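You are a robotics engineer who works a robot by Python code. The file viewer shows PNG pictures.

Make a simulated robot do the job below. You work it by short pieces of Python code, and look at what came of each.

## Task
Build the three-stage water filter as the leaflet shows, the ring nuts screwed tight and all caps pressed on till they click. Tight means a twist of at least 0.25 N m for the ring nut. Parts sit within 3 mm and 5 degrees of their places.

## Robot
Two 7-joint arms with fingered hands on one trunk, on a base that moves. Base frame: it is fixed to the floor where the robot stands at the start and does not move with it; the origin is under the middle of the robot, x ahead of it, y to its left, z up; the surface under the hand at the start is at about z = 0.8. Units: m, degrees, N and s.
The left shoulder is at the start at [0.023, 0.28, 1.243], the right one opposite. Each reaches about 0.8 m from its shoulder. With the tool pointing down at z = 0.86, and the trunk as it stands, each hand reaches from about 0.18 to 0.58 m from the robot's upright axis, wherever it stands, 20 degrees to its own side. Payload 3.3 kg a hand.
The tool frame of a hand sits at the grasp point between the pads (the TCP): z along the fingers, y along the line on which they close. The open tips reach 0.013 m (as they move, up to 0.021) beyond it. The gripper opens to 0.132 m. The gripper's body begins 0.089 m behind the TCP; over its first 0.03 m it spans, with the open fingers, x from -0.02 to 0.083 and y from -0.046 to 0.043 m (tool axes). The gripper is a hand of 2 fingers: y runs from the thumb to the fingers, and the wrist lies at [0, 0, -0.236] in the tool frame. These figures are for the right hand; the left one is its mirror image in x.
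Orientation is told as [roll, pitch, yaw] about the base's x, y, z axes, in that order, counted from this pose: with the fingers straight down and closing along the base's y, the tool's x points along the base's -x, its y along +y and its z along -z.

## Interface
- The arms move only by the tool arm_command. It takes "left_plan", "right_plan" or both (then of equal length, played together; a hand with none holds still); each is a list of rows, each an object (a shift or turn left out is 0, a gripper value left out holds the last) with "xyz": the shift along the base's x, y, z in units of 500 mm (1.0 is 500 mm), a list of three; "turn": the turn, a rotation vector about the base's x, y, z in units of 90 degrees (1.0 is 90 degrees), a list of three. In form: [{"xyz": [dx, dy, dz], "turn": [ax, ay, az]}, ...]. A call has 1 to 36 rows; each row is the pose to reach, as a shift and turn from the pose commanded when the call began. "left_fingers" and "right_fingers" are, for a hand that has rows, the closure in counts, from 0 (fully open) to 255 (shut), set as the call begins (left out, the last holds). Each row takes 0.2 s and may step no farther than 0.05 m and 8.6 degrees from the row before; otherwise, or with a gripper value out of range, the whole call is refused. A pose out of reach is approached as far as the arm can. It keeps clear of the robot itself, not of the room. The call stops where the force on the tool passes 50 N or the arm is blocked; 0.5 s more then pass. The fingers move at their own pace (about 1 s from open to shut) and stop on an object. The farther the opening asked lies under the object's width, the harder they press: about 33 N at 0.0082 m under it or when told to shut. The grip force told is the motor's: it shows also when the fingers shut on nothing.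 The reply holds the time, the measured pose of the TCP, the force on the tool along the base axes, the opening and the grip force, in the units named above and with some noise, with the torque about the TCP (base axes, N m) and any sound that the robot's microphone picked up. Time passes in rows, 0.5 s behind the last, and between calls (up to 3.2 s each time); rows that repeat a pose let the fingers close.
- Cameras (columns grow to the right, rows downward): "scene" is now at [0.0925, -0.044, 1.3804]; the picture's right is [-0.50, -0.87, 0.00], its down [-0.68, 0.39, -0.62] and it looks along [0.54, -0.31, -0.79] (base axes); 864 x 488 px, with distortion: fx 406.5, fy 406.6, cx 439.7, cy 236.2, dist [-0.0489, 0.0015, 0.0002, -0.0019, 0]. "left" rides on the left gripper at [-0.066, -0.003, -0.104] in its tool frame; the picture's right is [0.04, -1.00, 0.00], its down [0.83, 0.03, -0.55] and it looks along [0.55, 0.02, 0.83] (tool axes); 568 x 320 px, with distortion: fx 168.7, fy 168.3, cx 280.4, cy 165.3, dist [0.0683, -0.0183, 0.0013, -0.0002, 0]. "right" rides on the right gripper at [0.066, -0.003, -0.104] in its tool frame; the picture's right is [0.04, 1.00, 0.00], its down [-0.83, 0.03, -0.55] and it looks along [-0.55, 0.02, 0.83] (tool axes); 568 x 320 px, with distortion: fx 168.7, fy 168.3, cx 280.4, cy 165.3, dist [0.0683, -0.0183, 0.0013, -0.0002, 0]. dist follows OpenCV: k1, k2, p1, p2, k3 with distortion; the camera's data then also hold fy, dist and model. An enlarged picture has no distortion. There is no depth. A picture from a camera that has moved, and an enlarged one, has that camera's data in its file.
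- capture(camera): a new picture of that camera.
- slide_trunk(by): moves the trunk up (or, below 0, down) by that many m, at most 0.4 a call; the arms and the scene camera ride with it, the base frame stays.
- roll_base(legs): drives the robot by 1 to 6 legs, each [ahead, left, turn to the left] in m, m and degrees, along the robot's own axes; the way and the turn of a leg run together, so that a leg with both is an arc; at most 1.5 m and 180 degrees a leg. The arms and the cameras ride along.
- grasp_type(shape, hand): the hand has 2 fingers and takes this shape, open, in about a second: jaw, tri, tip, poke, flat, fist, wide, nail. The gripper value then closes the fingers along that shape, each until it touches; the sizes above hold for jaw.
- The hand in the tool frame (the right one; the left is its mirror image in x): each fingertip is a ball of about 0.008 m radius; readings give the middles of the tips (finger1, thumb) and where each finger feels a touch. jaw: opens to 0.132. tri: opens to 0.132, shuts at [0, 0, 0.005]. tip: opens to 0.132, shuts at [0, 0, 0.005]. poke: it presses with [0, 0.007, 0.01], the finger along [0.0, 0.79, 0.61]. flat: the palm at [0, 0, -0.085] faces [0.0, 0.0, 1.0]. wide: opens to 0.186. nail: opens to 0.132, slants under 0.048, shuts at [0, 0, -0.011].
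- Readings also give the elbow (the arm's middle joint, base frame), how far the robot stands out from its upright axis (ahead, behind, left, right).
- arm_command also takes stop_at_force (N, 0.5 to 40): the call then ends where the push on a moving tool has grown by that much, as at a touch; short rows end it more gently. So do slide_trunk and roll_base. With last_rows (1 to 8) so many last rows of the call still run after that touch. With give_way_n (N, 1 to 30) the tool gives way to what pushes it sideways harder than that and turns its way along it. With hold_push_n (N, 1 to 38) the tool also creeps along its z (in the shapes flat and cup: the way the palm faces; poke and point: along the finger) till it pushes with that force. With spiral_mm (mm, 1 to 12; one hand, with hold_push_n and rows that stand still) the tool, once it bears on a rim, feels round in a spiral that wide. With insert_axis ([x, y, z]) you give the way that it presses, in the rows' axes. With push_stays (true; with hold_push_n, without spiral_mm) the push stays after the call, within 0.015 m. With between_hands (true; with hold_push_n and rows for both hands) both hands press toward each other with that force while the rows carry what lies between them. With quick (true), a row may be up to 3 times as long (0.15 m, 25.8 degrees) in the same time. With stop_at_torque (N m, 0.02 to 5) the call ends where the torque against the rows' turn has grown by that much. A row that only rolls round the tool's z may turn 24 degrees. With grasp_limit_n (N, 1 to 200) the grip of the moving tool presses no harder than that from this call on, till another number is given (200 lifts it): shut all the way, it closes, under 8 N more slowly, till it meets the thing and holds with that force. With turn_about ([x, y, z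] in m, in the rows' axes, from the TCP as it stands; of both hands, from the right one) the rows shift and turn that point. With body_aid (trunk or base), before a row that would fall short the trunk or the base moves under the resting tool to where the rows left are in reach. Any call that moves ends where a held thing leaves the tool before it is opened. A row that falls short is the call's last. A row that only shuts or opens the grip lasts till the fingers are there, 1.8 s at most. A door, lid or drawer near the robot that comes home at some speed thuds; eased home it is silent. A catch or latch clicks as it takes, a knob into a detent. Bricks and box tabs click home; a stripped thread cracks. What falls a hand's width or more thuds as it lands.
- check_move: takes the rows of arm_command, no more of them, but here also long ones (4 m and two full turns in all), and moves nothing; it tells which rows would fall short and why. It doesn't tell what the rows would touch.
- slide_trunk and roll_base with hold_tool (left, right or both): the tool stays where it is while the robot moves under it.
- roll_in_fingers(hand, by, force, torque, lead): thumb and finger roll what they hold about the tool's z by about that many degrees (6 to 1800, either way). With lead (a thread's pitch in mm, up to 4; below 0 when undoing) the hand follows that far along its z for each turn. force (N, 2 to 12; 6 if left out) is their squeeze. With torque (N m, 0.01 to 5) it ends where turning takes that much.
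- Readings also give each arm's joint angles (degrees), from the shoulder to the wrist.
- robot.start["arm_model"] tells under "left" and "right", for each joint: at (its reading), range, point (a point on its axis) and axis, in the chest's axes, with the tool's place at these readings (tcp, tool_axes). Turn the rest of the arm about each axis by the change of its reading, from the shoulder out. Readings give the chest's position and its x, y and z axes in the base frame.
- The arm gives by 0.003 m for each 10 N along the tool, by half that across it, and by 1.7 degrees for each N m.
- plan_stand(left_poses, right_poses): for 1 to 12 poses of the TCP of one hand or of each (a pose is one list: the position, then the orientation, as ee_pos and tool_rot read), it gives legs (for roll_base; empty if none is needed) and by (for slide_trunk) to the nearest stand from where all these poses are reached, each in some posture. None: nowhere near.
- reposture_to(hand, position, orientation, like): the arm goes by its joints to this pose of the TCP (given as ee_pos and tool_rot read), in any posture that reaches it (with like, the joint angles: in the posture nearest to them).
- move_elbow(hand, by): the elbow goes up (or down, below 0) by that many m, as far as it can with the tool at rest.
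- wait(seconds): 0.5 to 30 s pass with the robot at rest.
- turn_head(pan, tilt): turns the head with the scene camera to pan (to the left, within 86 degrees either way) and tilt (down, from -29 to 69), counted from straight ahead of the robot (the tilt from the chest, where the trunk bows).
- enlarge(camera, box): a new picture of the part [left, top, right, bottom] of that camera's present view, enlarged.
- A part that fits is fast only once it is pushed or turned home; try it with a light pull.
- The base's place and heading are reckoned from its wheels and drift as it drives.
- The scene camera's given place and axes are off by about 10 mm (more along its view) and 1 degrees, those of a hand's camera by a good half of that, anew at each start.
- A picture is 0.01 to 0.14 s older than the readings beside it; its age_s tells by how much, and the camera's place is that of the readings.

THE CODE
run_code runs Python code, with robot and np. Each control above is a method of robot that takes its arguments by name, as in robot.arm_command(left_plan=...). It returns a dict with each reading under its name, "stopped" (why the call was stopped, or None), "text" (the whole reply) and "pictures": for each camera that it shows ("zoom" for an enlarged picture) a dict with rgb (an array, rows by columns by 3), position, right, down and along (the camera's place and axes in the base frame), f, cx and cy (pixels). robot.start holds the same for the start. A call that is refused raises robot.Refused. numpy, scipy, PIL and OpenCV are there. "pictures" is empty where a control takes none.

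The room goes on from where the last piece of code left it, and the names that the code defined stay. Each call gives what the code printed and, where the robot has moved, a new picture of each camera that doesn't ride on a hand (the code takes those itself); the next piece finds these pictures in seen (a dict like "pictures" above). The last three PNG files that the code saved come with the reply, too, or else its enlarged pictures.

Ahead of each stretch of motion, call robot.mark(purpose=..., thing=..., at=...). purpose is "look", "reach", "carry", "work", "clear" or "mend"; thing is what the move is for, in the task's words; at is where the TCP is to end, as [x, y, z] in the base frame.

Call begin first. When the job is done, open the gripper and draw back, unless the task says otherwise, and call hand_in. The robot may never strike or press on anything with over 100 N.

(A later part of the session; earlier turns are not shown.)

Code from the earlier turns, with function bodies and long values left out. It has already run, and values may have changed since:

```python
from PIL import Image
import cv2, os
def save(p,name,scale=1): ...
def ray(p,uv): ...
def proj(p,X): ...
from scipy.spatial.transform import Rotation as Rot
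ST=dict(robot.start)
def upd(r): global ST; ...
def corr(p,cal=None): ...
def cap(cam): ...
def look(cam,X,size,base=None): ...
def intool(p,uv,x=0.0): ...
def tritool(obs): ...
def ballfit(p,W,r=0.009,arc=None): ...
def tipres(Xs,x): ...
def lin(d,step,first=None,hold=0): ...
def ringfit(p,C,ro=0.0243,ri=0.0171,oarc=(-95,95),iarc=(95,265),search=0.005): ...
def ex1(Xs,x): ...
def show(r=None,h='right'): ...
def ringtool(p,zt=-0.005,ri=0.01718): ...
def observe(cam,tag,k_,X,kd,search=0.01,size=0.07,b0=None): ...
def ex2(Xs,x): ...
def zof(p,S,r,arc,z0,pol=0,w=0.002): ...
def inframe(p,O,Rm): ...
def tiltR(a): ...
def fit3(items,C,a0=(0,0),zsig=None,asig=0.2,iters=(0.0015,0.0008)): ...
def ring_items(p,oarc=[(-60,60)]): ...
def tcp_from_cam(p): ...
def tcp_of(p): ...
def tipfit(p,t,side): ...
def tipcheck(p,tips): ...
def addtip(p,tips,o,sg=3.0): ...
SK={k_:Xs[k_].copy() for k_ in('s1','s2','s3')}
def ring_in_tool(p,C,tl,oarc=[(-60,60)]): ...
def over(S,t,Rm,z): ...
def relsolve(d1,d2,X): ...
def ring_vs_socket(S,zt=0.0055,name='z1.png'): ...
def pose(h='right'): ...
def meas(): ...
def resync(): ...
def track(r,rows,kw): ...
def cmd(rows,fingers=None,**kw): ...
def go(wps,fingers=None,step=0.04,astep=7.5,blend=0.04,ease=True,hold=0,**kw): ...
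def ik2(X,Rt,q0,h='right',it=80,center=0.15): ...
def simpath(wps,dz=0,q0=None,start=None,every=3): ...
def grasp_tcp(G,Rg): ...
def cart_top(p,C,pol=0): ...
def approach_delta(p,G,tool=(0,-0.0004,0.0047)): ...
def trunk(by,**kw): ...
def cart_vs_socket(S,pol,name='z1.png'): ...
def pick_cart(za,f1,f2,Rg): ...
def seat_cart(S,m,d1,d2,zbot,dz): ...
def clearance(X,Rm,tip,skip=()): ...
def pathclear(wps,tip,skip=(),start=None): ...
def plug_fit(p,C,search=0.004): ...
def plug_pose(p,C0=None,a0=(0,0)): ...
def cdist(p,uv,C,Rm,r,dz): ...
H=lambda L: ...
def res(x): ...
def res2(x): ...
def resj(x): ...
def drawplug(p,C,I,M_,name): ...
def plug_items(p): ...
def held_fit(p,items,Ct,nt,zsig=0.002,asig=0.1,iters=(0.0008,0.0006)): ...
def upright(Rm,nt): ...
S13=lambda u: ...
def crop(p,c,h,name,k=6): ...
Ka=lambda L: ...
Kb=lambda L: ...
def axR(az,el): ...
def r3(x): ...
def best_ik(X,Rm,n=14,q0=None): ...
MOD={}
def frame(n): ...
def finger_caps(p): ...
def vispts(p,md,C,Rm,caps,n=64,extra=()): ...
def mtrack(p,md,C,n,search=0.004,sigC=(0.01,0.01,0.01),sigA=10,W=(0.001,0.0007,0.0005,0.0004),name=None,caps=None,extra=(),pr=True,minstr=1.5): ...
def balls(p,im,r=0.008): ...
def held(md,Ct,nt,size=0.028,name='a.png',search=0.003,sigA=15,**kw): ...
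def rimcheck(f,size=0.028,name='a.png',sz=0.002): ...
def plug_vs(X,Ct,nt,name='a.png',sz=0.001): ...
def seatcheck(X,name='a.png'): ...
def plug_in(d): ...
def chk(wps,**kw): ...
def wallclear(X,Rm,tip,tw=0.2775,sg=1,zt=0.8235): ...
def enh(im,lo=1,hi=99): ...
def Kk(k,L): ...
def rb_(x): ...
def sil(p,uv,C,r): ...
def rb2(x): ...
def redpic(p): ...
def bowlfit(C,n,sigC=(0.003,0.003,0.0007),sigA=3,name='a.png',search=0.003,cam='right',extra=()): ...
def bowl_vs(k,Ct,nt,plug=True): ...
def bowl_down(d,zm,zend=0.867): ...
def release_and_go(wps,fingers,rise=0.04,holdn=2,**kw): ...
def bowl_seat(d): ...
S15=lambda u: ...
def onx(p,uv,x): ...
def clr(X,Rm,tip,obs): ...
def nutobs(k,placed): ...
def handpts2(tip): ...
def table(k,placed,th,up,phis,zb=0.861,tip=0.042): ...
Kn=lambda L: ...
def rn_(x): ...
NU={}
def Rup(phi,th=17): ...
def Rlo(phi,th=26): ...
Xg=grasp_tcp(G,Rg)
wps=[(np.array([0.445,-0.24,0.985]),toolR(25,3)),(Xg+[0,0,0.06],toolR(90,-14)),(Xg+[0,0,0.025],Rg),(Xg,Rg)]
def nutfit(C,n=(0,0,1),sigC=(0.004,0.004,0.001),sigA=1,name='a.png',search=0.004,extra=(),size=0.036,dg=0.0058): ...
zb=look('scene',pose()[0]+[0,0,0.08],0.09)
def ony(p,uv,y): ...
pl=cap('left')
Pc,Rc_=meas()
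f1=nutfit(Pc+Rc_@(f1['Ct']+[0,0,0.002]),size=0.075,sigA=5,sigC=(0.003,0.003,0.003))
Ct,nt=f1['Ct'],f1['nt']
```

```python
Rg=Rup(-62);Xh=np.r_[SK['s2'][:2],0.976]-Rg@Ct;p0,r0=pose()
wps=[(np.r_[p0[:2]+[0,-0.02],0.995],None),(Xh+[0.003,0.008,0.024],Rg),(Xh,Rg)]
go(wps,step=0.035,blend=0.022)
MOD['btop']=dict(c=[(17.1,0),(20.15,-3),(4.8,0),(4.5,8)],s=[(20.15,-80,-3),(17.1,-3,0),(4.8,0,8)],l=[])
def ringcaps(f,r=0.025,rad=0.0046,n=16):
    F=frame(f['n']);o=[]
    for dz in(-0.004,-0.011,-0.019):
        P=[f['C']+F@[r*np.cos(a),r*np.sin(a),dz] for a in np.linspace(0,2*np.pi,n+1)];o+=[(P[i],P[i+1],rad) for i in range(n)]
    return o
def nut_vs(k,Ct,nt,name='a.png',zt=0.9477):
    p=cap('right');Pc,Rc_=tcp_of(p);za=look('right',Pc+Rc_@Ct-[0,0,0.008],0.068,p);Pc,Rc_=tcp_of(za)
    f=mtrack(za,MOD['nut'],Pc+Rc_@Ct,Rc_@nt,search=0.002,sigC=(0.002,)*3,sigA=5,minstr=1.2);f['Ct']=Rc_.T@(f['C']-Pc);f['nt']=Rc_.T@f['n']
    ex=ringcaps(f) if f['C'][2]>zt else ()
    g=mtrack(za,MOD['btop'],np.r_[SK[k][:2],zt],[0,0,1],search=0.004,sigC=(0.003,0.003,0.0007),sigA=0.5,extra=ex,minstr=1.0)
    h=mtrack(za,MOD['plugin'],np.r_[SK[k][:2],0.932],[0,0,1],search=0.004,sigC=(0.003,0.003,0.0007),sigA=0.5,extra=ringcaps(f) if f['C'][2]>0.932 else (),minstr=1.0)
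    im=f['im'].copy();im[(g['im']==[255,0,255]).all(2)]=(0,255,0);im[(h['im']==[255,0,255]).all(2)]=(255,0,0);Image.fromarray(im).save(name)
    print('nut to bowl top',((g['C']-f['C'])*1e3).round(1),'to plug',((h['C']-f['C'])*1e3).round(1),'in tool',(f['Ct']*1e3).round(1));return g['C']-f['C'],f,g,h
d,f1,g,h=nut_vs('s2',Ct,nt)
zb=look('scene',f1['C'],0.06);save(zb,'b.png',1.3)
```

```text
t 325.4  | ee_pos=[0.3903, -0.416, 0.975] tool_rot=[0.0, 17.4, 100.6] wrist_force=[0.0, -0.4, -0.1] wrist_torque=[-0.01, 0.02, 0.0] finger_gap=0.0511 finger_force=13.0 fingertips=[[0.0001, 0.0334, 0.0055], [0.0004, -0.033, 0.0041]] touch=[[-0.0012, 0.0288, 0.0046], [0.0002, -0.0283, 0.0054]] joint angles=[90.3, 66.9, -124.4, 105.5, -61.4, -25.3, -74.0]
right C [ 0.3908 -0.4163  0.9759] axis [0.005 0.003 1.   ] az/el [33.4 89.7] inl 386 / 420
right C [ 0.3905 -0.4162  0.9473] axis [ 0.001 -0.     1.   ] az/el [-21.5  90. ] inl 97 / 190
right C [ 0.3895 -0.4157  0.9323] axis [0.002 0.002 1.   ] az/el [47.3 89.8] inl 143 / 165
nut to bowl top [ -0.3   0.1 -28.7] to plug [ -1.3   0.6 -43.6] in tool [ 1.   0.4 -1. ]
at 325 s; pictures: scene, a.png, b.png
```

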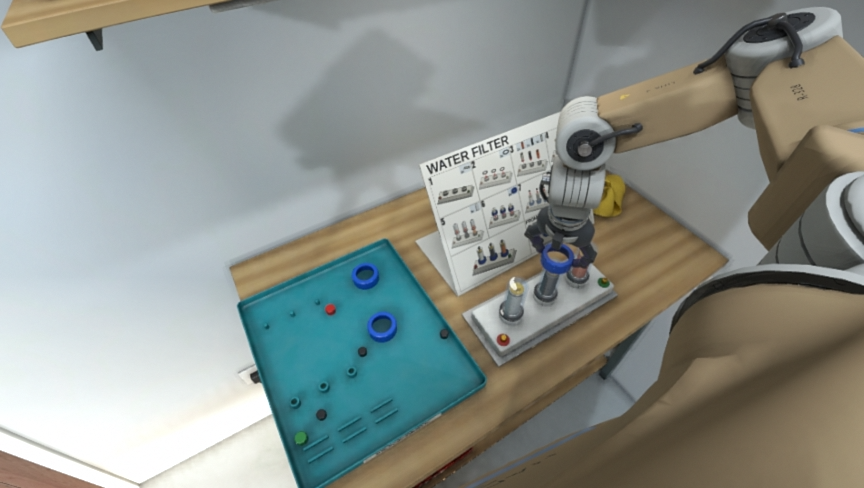

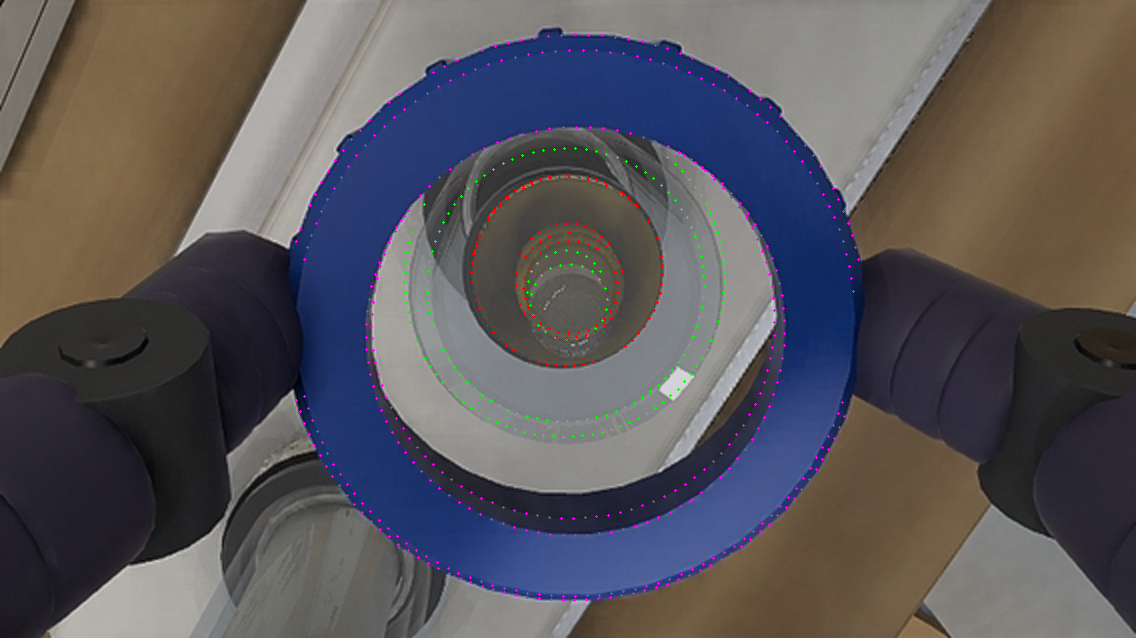

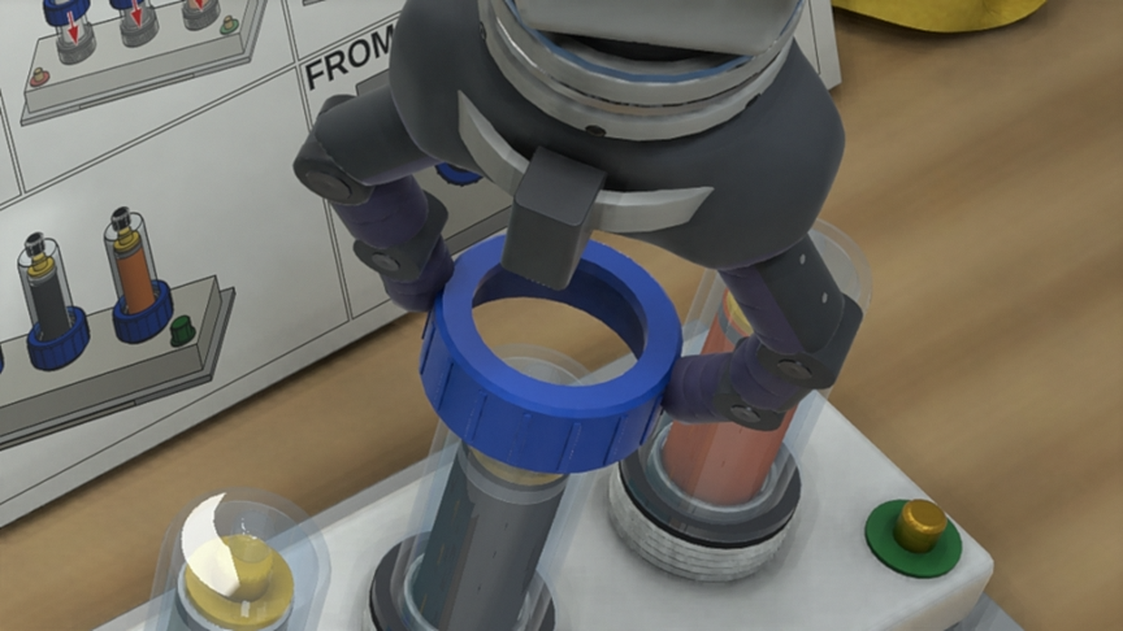

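```python
Pc,Rc_=meas()
print([onx(zb,S13(uv),-0.040).tolist() for uv in[(591,205),(514,193),(563,290),(502,265)]])
def descend(d,D,step=0.005,f=4):
    zs=list(np.arange(step,D-0.001,step))+[D]
    return cmd([{'xyz':(np.array([d[0],d[1],-z])/0.5).tolist()} for z in zs],stop_at_force=f)
descend(d*0.7,f1['C'][2]-0.895,0.006)
d,f1,g,h=nut_vs('s2',Ct,nt)
zb=look('scene',f1['C']+[0,0,0.03],0.06);save(zb,'b.png',1.3)
```

```text
[[-40.0, 6.5, -145.7], [-40.0, -8.4, -138.3], [-40.0, 5.3, -104.9], [-40.0, -7.9, -105.1]]
t 327.5 STOP:stopped in row 7 (right hand): the force on the tool changed by as much as was asked; the commanded pose now l | ee_pos=[0.3898, -0.4158, 0.9447] tool_rot=[0.0, 17.2, 100.5] wrist_force=[0.4, 0.1, -0.6] wrist_torque=[-0.02, 0.02, 0.0] finger_gap=0.0513 finger_force=12.4 fingertips=[[0.0001, 0.0334, 0.0055], [0.0004, -0.033, 0.0041]] touch=[[-0.0009, 0.0288, 0.005], [0.0015, -0.0282, 0.0044]] joint angles=[84.9, 64.6, -124.8, 101.4, -55.5, -26.3, -76.0]
right C [ 0.3899 -0.4168  0.9473] axis [0.01  0.002 1.   ] az/el [12.5 89.4] inl 362 / 422
right C [ 0.3902 -0.4174  0.9479] axis [-0.001  0.     1.   ] az/el [157.5  89.9] inl 107 / 216
right C [ 0.3893 -0.4162  0.9322] axis [0.    0.001 1.   ] az/el [59.8 89.9] inl 130 / 165
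nut to bowl top [ 0.3 -0.6  0.7] to plug [ -0.6   0.6 -15.1] in tool [ 1.1  0.4 -1.1]
at 327 s; pictures: scene, a.png, b.png
```

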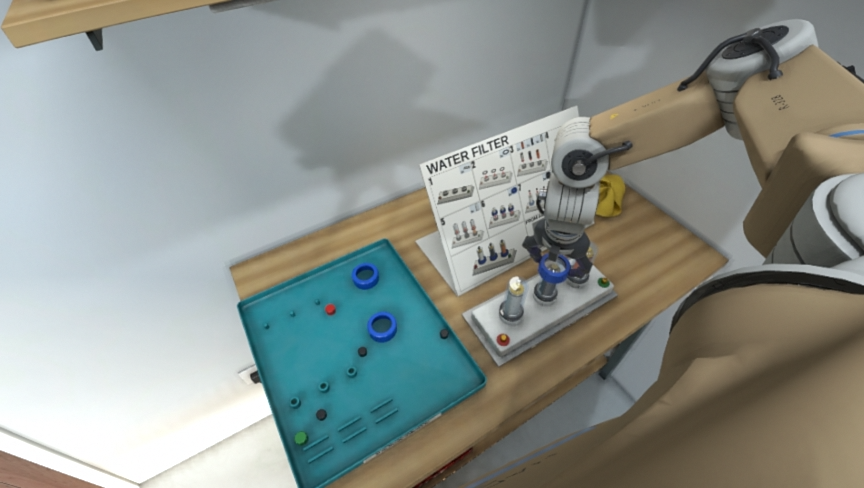

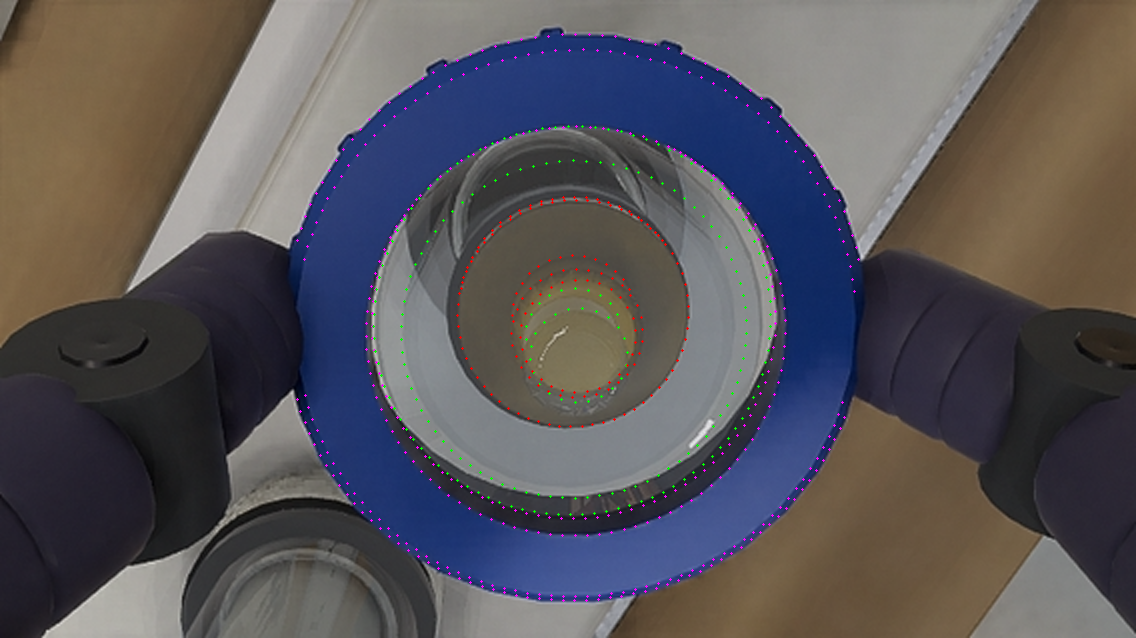

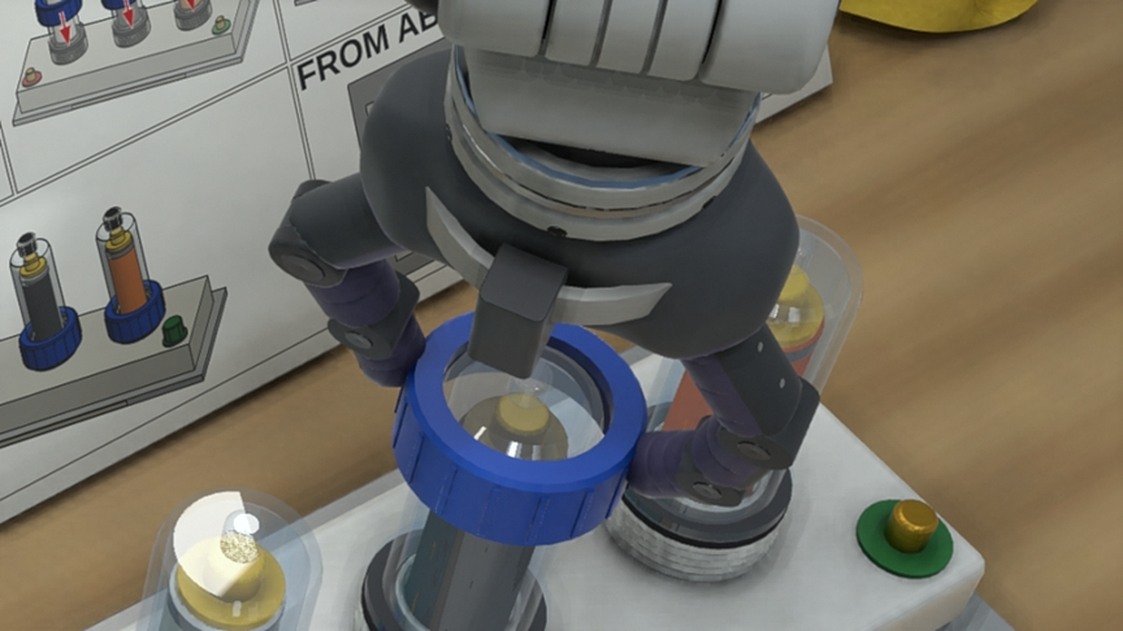

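```python
descend([0,0.0002],f1['C'][2]-0.888,0.005,f=5)
d,f1,g,h=nut_vs('s2',Ct,nt)
zb=look('scene',f1['C']+[0,0,0.03],0.06);save(zb,'b.png',1.3)
```

```text
t 330.4  | ee_pos=[0.3904, -0.4155, 0.886] tool_rot=[0.1, 17.2, 100.5] wrist_force=[-1.1, 0.1, 0.2] wrist_torque=[0.01, -0.02, -0.01] finger_gap=0.0513 finger_force=13.1 fingertips=[[0.0001, 0.0334, 0.0055], [0.0004, -0.033, 0.0041]] touch=[[-0.0007, 0.0286, 0.0053], [0.0013, -0.0289, 0.0039]] joint angles=[71.4, 59.0, -121.6, 90.3, -45.1, -26.8, -80.7]
right C [ 0.3897 -0.4159  0.8874] axis [0.002 0.004 1.   ] az/el [60.9 89.7] inl 259 / 422
right C [ 0.391  -0.4156  0.9475] axis [-0.001 -0.     1.   ] az/el [-160.9   89.9] inl 40 / 197
right C [ 0.3893 -0.4157  0.9322] axis [0.    0.002 1.   ] az/el [88.1 89.9] inl 97 / 165
nut to bowl top [ 1.3  0.3 60. ] to plug [-0.4  0.2 44.8] in tool [ 1.1  0.4 -1.2]
at 330 s; pictures: scene, a.png, b.png
```

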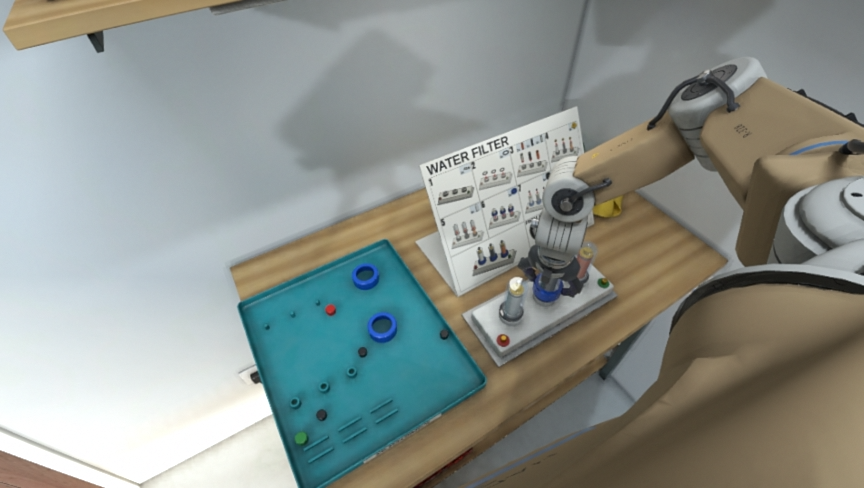

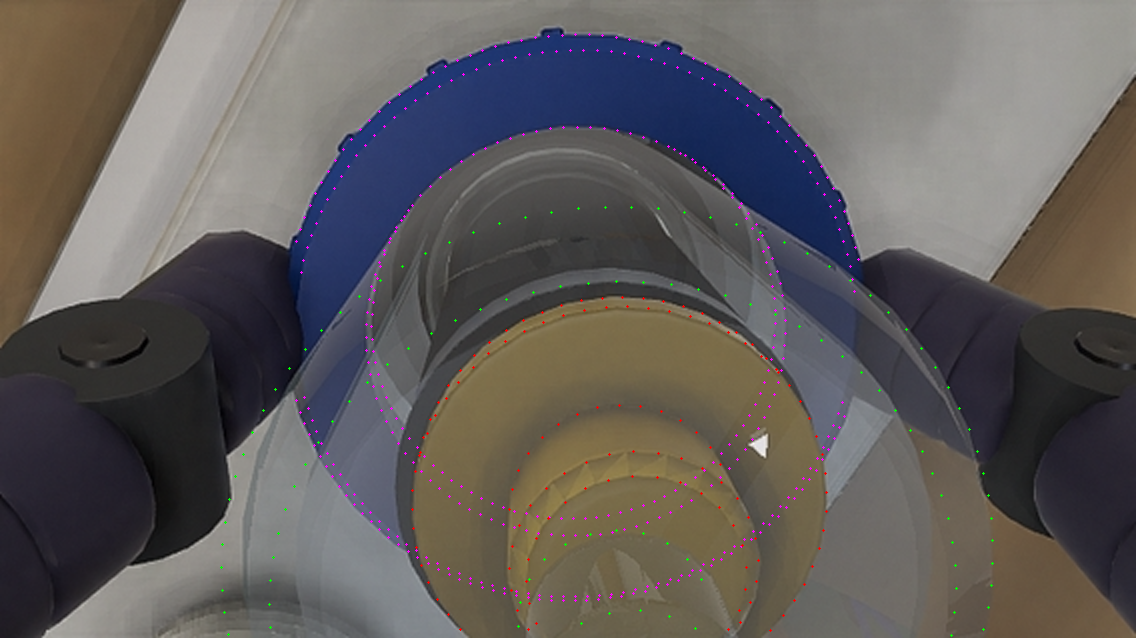

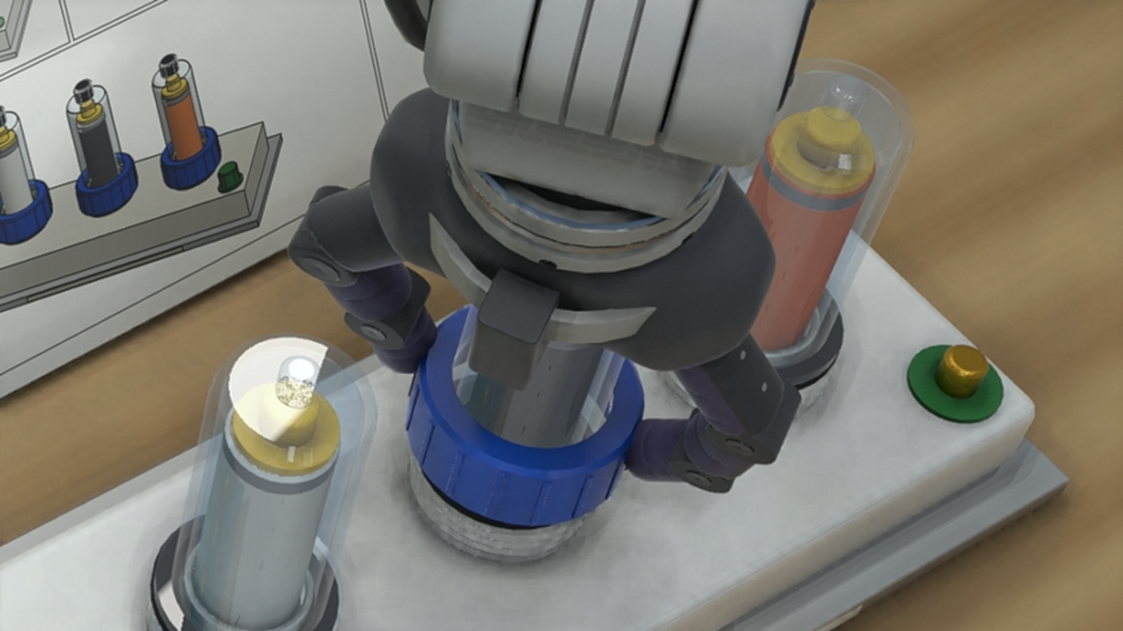

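```python
descend([0,0],0.021,0.003,f=4)
MOD['nuton']=dict(c=[(20.9,0),(27.9,0),(29.3,-2),(29.3,-23.5)],s=[(29.3,-23.5,-2),(27.9,-2,0,20.9),(20.1,-2,84)])
def nutnow(C,name='a.png',sz=0.002,sigA=3,scene=True):
    C=np.array(C);za=look('right',C-[0,0,0.002],0.068)
    f=mtrack(za,MOD['nuton'],C,[0,0,1],search=0.003,sigC=(0.002,0.002,sz),sigA=sigA,minstr=1.2);Image.fromarray(balls(za,f['im'])).save(name)
    Pc,Rc_=tcp_of(za);f['Ct']=Rc_.T@(f['C']-Pc);f['rel']=f['C']-(Pc+Rc_@[0,0,0.005]);print('nut top from ball centre',(f['rel']*1e3).round(1))
    if scene:
        zb=look('scene',C,0.03);g=mtrack(zb,MOD['nuton'],f['C'],[0,0,1],search=0.004,sigC=(0.0005,0.0005,0.004),sigA=sigA,minstr=1.2);Image.fromarray(g['im'][150:850,300:1450]).save('b.png');f['sc']=g
    return f
Pc,Rc_=meas();f1=nutnow(Pc+Rc_@Ct)
```

```text
t 332.0 STOP:stopped in row 6 (right hand): the force on the tool changed by as much as was asked; the commanded pose now l | ee_pos=[0.3914, -0.4158, 0.8755] tool_rot=[0.1, 17.4, 100.5] wrist_force=[0.2, -0.6, 0.1] wrist_torque=[-0.02, 0.01, 0.03] finger_gap=0.0513 finger_force=13.1 fingertips=[[0.0001, 0.0334, 0.0055], [0.0004, -0.033, 0.0041]] touch=[[-0.0003, 0.0297, 0.0054], [-0.0006, -0.0278, 0.0043]] joint angles=[69.4, 57.6, -121.7, 87.8, -43.0, -26.4, -81.4]
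right C [ 0.3898 -0.4162  0.875 ] axis [-0.006  0.012  1.   ] az/el [117.2  89.2] inl 143 / 164
nut top from ball centre [-0.8  1.2  5.9]
scene C [ 0.3912 -0.4159  0.8747] axis [ 0.002 -0.009  1.   ] az/el [-78.3  89.5] inl 227 / 244
at 332 s; pictures: scene, a.png, b.png
```

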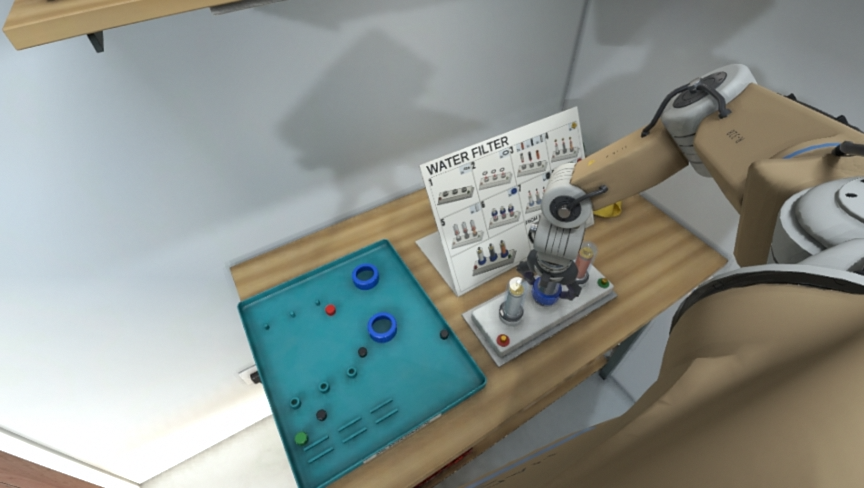

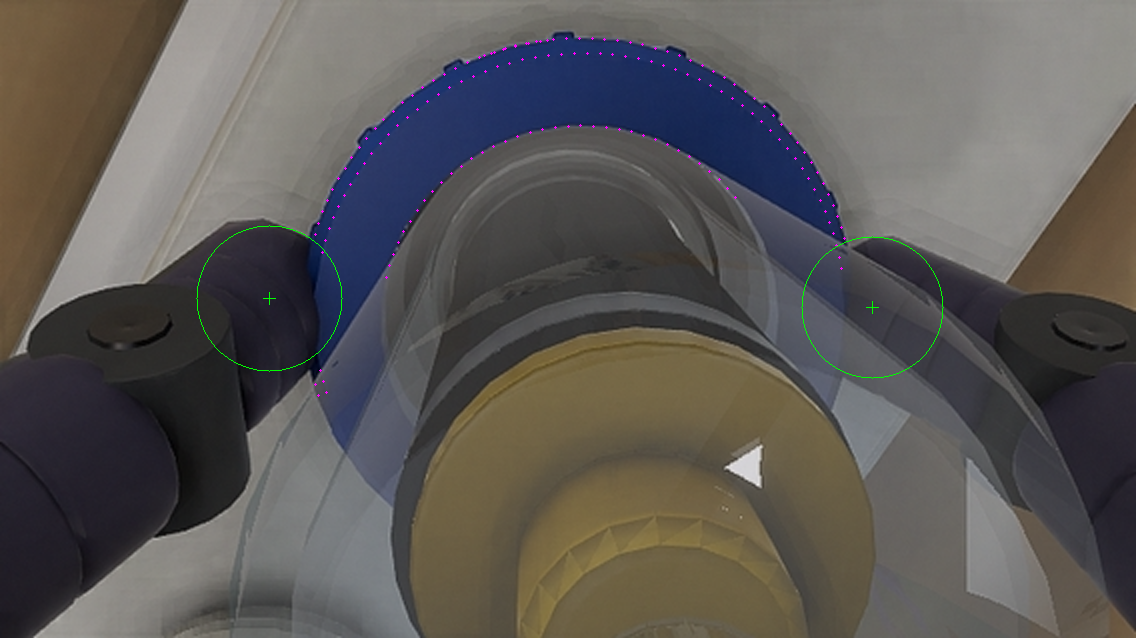

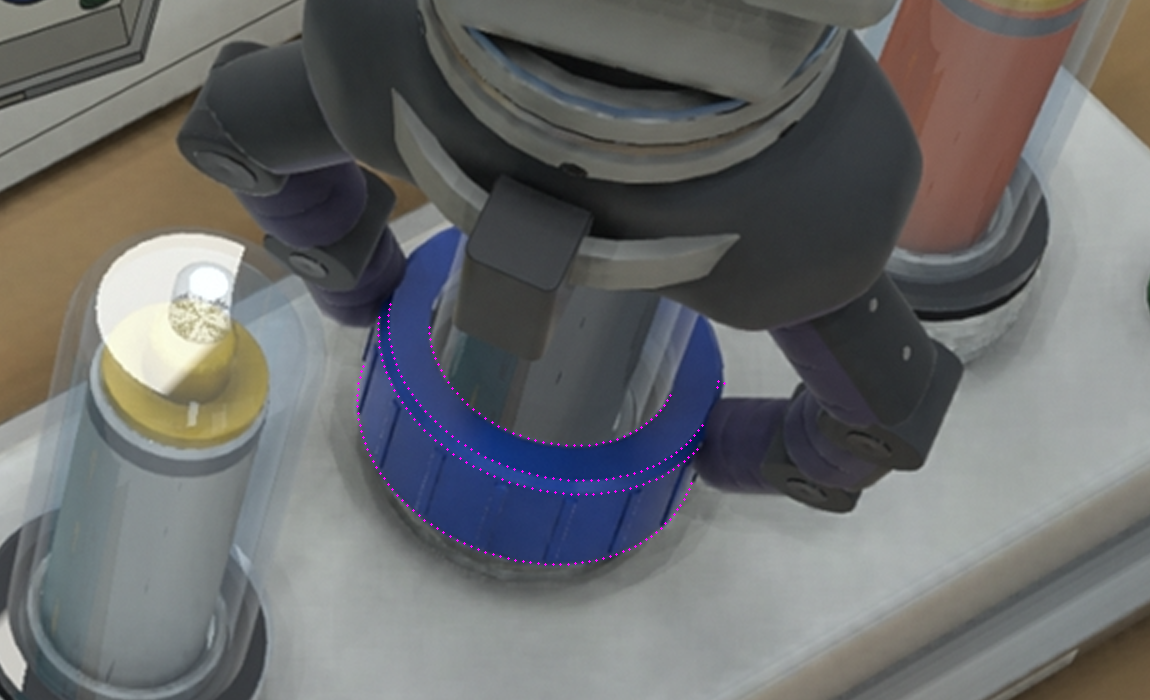

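```python
def handpts3(tip):
    return np.vstack([handpts2(tip),[[x,y,z,0.003] for x in(-0.037,-0.03) for y in(-0.005,0.004) for z in(-0.108,-0.12,-0.135)]])
handpts=handpts3
for zb_ in(0.869,0.866,0.863,0.861): table('s2',(),17,True,range(-35,-146,-10),zb=zb_,tip=0.041)
def arc_rows(ang,c,dz=0,shift=(0,0),step=8.0,pre=0,pre_dz=0,ease=True):
    """turn about the vertical through c by ang (deg, + = counterclockwise)"""
    p0,r0=pose();n=max(1,int(np.ceil(abs(ang)/step+(0.9 if ease else 0))));wt=np.ones(n)
    if ease and n>2: wt[0]=0.6;wt[-1]=0.5
    U=np.cumsum(wt)/wt.sum();c=np.array(c,float);rows=[{'xyz':[0,0,pre_dz*(i+1)/pre/0.5]} for i in range(pre)]
    for u in U:
        Rz=Rot.from_euler('z',ang*u,degrees=True).as_matrix();p=c+Rz@(p0-c)+np.r_[np.array(shift)*u,dz*u+pre_dz]
        rows.append({'xyz':((p-p0)/0.5).tolist(),'turn':[0,0,ang*u/90]})
    return rows
def phi_now(up=True):
    z_=pose()[1][:,2];return (np.degrees(np.arctan2(z_[1],z_[0]))+17.6+180)%360-180
robot.mark(purpose='work',thing='screw the middle ring nut tight',at=pose()[0].tolist())
p0,r0=pose();c=p0+r0@Ct;print(phi_now())
r=cmd(arc_rows(-73,c,dz=-0.0007,pre=1,pre_dz=-0.001),stop_at_torque=0.3)
Pc,Rc_=meas();f1=nutnow(Pc+Rc_@Ct)
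```

```text
s2 17 own (9, 112) -35:0s1b -45:8s1b -55:9s1b -65:12s1b -75:16s1b -85:15s1b -95:14s1n -105:15s1b -115:14s1b -125:10s1b -135:10s1b -145:3s1b
s2 17 own (7, 112) -35:0s1b -45:7s1b -55:7s1b -65:10s1b -75:13s1b -85:12s1b -95:12s1b -105:12s1b -115:12s1b -125:8s1b -135:8s1b -145:3s1b
s2 17 own (5, 112) -35:0s1b -45:5s1b -55:5s1b -65:9s1b -75:10s1b -85:9s1b -95:9s1b -105:9s1b -115:11s1b -125:7s1b -135:7s1b -145:3s1b
s2 17 own (4, 112) -35:0s1b -45:4s1b -55:4s1b -65:8s1b -75:8s1b -85:7s1b -95:7s1b -105:7s1b -115:10s1b -125:6s1b -135:6s1b -145:3s1b
-62.250939332362265
t 334.7  | ee_pos=[0.3914, -0.4155, 0.8735] tool_rot=[0.0, 16.9, 27.4] wrist_force=[1.4, 0.4, 1.9] wrist_torque=[0.01, -0.03, 0.04] finger_gap=0.0514 finger_force=12.8 fingertips=[[0.0001, 0.0334, 0.0055], [0.0, -0.0342, 0.0039]] touch=[[-0.0001, 0.029, 0.0046], [0.0, -0.0286, 0.0041]] joint angles=[62.4, 43.5, -102.7, 51.8, -67.6, -4.9, -26.4]
right C [ 0.3915 -0.4156  0.8746] axis [ 0.021 -0.007  1.   ] az/el [-18.5  88.7] inl 149 / 166
nut top from ball centre [1.  0.9 6.1]
scene C [ 0.3912 -0.4158  0.8746] axis [-0.003 -0.01   1.   ] az/el [-105.8   89.4] inl 171 / 193
at 335 s; pictures: scene, a.png, b.png
```

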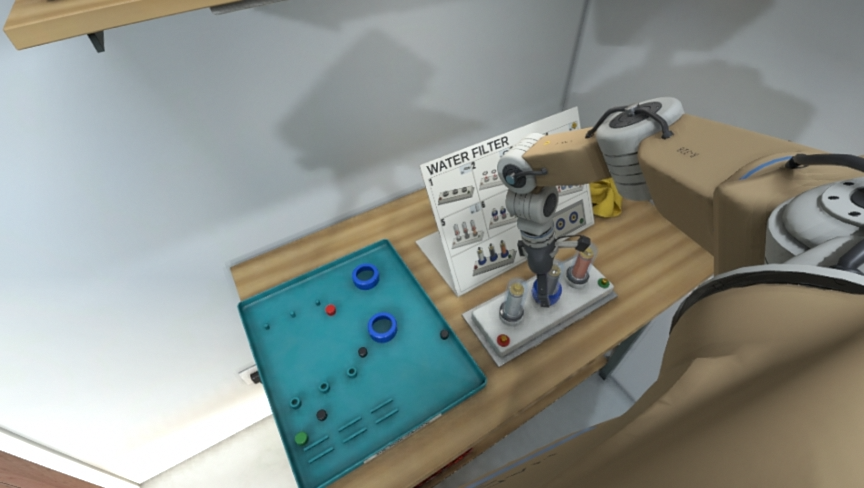

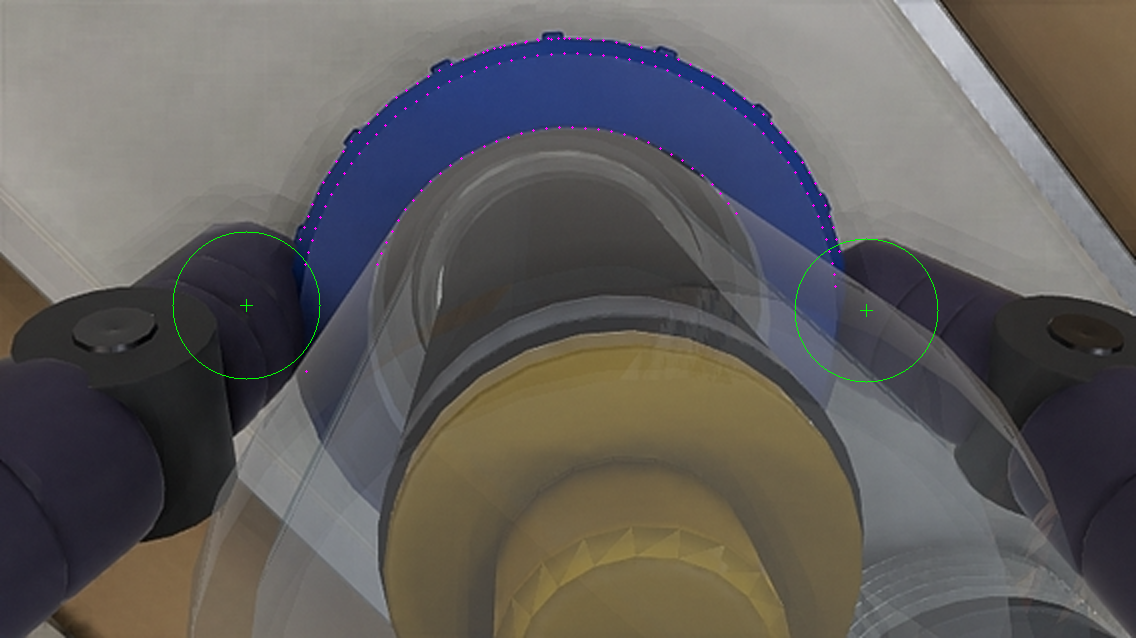

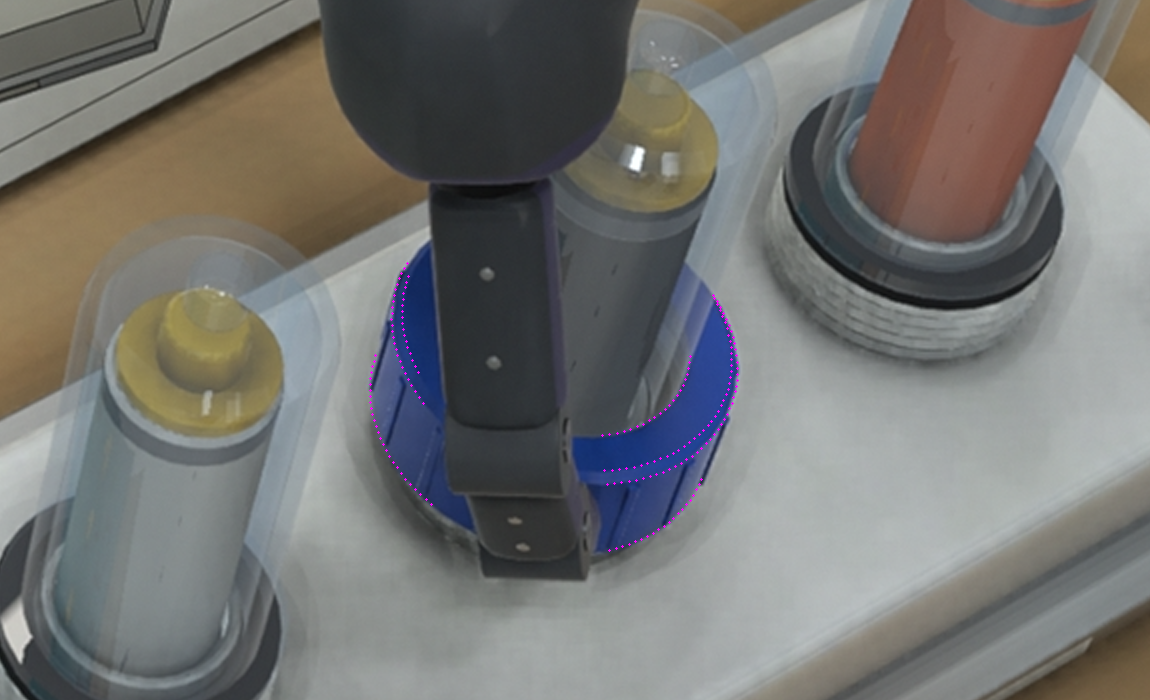

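```python
REF={}
def scene_z(k,C):
    """nut height from the scene camera, with the camera pose and xy frozen at the first call"""
    if k not in REF:
        p=cap('scene');u=proj(corr(p),np.array(C))[0];REF[k]=dict(box=[int(u[0]-72),int(u[1]-40),int(u[0]+72),int(u[1]+41)])
    z=dict(robot.enlarge(camera='scene',box=REF[k]['box'])['pictures']['zoom']);z['cam']='scene';R_=REF[k]
    if 'cam' not in R_: R_['cam']={j:z[j] for j in('position','right','down','along')};R_['C']=np.array(C,float);R_['rgb0']=z['rgb']
    z.update(R_['cam']);g=mtrack(z,MOD['nuton'],R_['C'],[0,0,1],search=0.003,sigC=(0.00005,0.00005,0.004) if 'ok' in R_ else (0.002,0.002,0.0003),sigA=3,minstr=1.2,pr=False)
    if 'ok' not in R_: R_['C']=g['C'].copy();R_['ok']=1
    R_['C'][2]=g['C'][2];Image.fromarray(g['im'][150:850,300:1450]).save('b.png');print('   scene z',round(g['C'][2],4),'tilt',round(np.degrees(np.arccos(g['n'][2])),1));return g
def nut_rel(rel):
    Pc,Rc_=meas();return nutnow(Pc+Rc_@[0,0,0.005]+rel,scene=False,sigA=0.7,sz=0.001)
def nut_back(f,phi0,dg=0.005,op=126):
    p0,r0=pose();B=p0+r0@[0,0,0.005];c=B+f['rel'];ang=phi0-phi_now()
    sh=f['rel'][:2]*0.5;Rz=Rot.from_euler('z',ang,degrees=True).as_matrix()
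    rows=arc_rows(ang,B,dz=f['rel'][2]-dg,shift=sh,step=8.4,pre=1);t=robot.check_move(right_plan=rows)['text'];assert t.startswith('every'),t
    r=upd(robot.arm_command(right_plan=rows,right_fingers=op,grasp_limit_n=200));track(r,rows,{})
    print('back',r['stopped'],r['right_wrist_force'],r.get('heard',''));assert not r['stopped'] and 'leant' not in r['text']
    return nut_rel(np.array([0,0,dg]))
def nut_turn(f,phi1,dg=0.005,tq=0.3,grip=13,pitch=0.003,step=8.0):
    p0,r0=pose();B=p0+r0@[0,0,0.005];ang=phi1-phi_now();sh=np.r_[f['rel'][:2]*0.8,(f['rel'][2]-dg)*0.6]
    rows=arc_rows(ang,B,dz=pitch*ang/360-0.0003,step=step)
    rows=[{'xyz':(sh/0.5).tolist()}]*4+[{'xyz':(np.array(w['xyz'])+sh/0.5).tolist(),'turn':w['turn']} for w in rows];ph0=phi_now()
    r=upd(robot.arm_command(right_plan=rows,right_fingers=255,grasp_limit_n=grip,stop_at_torque=tq));track(r,rows,{})
    print('turn',round(phi_now()-ph0),(r['stopped'] or '')[:90],'F',r['right_wrist_force'],'T',r['right_wrist_torque'],'gap',r['right_finger_gap'],r['right_finger_force'],r.get('heard',''));assert 'leant' not in r['text']
    return nut_rel(np.array([0,0,dg])),r,phi_now()-ph0
g=scene_z('s2',f1['sc']['C']);TOT=-73
for i in range(2):
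    f1=nut_back(f1,-46);g=scene_z('s2',None)
    f1,r,a=nut_turn(f1,-136);TOT+=a;g=scene_z('s2',None);print('total',TOT)
    if r['stopped']: break
```

```text
scene z 0.8746 tilt 0.6
back None [0.9, -0.2, -0.2] 
right C [ 0.3905 -0.4165  0.8746] axis [-0.003  0.002  1.   ] az/el [145.8  89.8] inl 157 / 174
nut top from ball centre [0.2 0.6 6.1]
   scene z 0.8738 tilt 2.9
turn -90  F [-0.5, -1.2, 1.1] T [0.02, 0.05, 0.03] gap 0.0514 13.0 
right C [ 0.3915 -0.4147  0.874 ] axis [0.005 0.    1.   ] az/el [ 3.3 89.7] inl 134 / 150
nut top from ball centre [ 0.4 -0.1  5.3]
   scene z 0.8734 tilt 0.6
total -162.5904241477201
back None [0.8, 0.5, 0.2] 
right C [ 0.3897 -0.4161  0.8737] axis [-0.002  0.002  1.   ] az/el [132.7  89.8] inl 154 / 171
nut top from ball centre [ 0.1 -0.1  5.8]
   scene z 0.8743 tilt 2.4
turn -90  F [-0.1, 0.3, 2.1] T [0.01, 0.0, 0.02] gap 0.0506 13.3 
right C [ 0.39   -0.4163  0.8733] axis [ 0.006 -0.     1.   ] az/el [-3.6 89.7] inl 138 / 154
nut top from ball centre [-0.2  0.4  5.5]
   scene z 0.8738 tilt 0.6
total -252.25063770805795
at 351 s; pictures: scene, a.png, b.png
```

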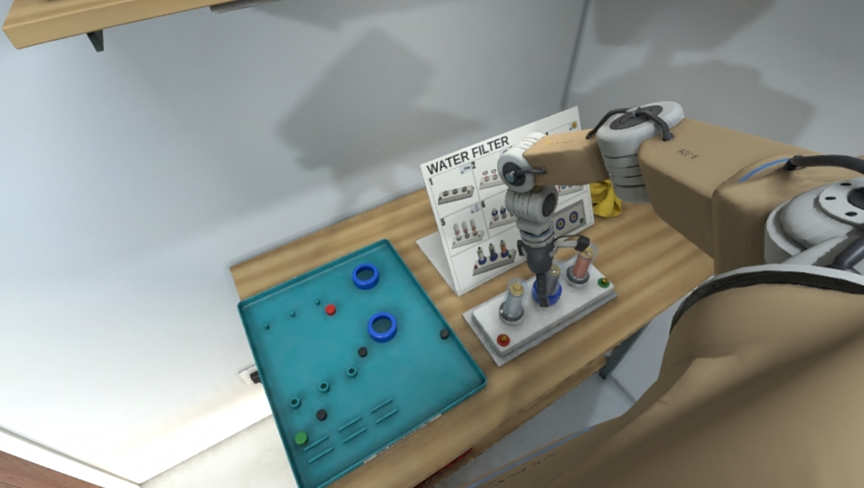

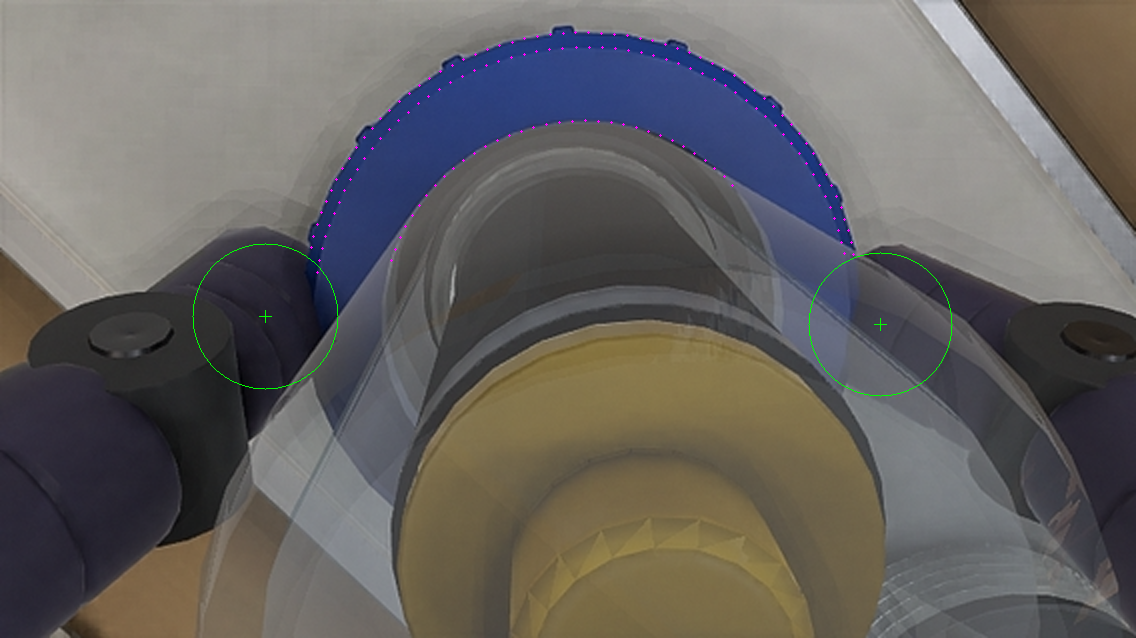

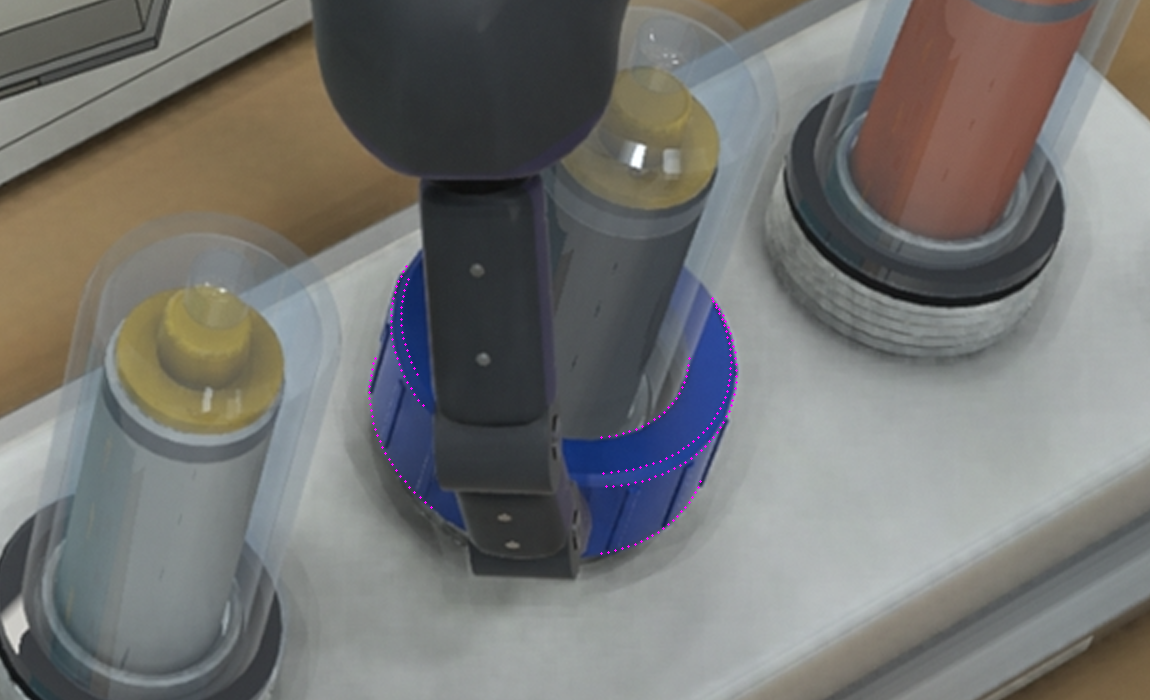

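```python
def regshift(a,b,box):
    x0,y0,x1,y1=box;t=a[y0:y1,x0:x1];m=12;s=b[y0-m:y1+m,x0-m:x1+m];R_=cv2.matchTemplate(s,t,cv2.TM_CCOEFF_NORMED);_,mx,_,(i,j)=cv2.minMaxLoc(R_)
    if not(0<i<2*m and 0<j<2*m): return np.zeros(2),0
    sub=lambda l,c,r:(l-r)/(2*(l-2*c+r));return np.array([i-m+sub(*R_[j,i-1:i+2]),j-m+sub(*R_[j-1:j+2,i])]),mx
def scene_z(k,C,patch=None):
    if k not in REF:
        p=cap('scene');u=proj(corr(p),np.array(C))[0];REF[k]=dict(box=[int(u[0]-72),int(u[1]-40),int(u[0]+72),int(u[1]+41)])
    z=dict(robot.enlarge(camera='scene',box=REF[k]['box'])['pictures']['zoom']);z['cam']='scene';R_=REF[k]
    if 'cam' not in R_: R_['cam']={j:z[j] for j in('position','right','down','along')};R_['C']=np.array(C,float);R_['rgb0']=z['rgb']
    if patch is not None: R_['patch']=patch
    z.update(R_['cam']);sh,mx=regshift(R_['rgb0'],z['rgb'],R_['patch']) if 'patch' in R_ else (np.zeros(2),0)
    if mx>0.8: z['cx']+=sh[0];z['cy']+=sh[1]
    g=mtrack(z,MOD['nuton'],R_['C'],[0,0,1],search=0.003,sigC=(0.00005,0.00005,0.004) if 'ok' in R_ else (0.002,0.002,0.0003),sigA=1,minstr=1.2,pr=False)
    if 'ok' not in R_: R_['C']=g['C'].copy();R_['ok']=1
    R_['C'][2]=g['C'][2];Image.fromarray(g['im'][150:850,300:1450]).save('b.png');print('   scene z',round(g['C'][2],4),'tilt',round(np.degrees(np.arccos(g['n'][2])),1),'shift',sh.round(1),round(mx,2));return g
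g=scene_z('s2',None,patch=(570,170,700,270))
for i in range(4):
    f1=nut_back(f1,-46)
    f1,r,a=nut_turn(f1,-137);TOT+=a;g=scene_z('s2',None);print('total',TOT)
    if r['stopped']: break
```

```text
scene z 0.873 tilt 0.5 shift [ 0.6 -1.3] 0.99
back None [0.3, 0.5, -0.1] 
right C [ 0.3907 -0.4161  0.8737] axis [-0.002  0.002  1.   ] az/el [139.   89.9] inl 153 / 174
nut top from ball centre [-0.7  0.1  4.5]
turn -91  F [-0.4, -1.4, 0.0] T [0.01, -0.02, 0.0] gap 0.0515 13.3 
right C [ 0.3912 -0.4151  0.872 ] axis [ 0.002 -0.001  1.   ] az/el [-17.7  89.9] inl 142 / 153
nut top from ball centre [0.5 0.2 5.6]
   scene z 0.8722 tilt 0.3 shift [-1.2  2.2] 0.99
total -343.2750378848283
back None [-0.5, 1.3, -0.8] 
right C [ 0.3904 -0.4147  0.8719] axis [-0.001 -0.     1.   ] az/el [-174.   90.] inl 155 / 172
nut top from ball centre [-0.9 -0.2  4.6]
turn -91  F [1.3, -0.8, 1.6] T [-0.02, 0.01, 0.06] gap 0.0508 12.9 
right C [ 0.391  -0.4169  0.8717] axis [ 0.003 -0.001  1.   ] az/el [-10.9  89.8] inl 134 / 150
nut top from ball centre [-0.1 -0.4  5.1]
   scene z 0.8715 tilt 0.2 shift [-0.4  2. ] 0.99
total -434.03759699768466
back None [-0.6, 0.5, 0.1] 
right C [ 0.3894 -0.4158  0.8712] axis [-0.003  0.003  1.   ] az/el [141.4  89.8] inl 154 / 172
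nut top from ball centre [0.1 0.  5.9]
turn -91  F [2.3, -0.5, -0.1] T [0.0, -0.03, 0.05] gap 0.0513 13.6 
right C [ 0.3902 -0.4155  0.8715] axis [ 0.004 -0.001  1.   ] az/el [-7.7 89.7] inl 138 / 151
nut top from ball centre [ 0.4 -0.2  4.9]
   scene z 0.8707 tilt 0.4 shift [0.2 1.6] 0.99
total -524.985916973951
back None [0.5, 0.2, -0.7] 
right C [ 0.3895 -0.4167  0.8715] axis [-0.002  0.002  1.   ] az/el [141.3  89.8] inl 158 / 174
nut top from ball centre [-0.3  0.4  5.2]
turn -91  F [1.9, 0.9, -0.2] T [0.02, -0.01, 0.03] gap 0.051 13.4 
right C [ 0.3911 -0.4149  0.8707] axis [ 0.005 -0.     1.   ] az/el [-4.1 89.7] inl 135 / 151
nut top from ball centre [ 0.1 -0.2  5.1]
   scene z 0.8699 tilt 0.3 shift [0.1 1.3] 0.99
total -616.0479176860702
at 384 s; pictures: scene, a.png, b.png
```

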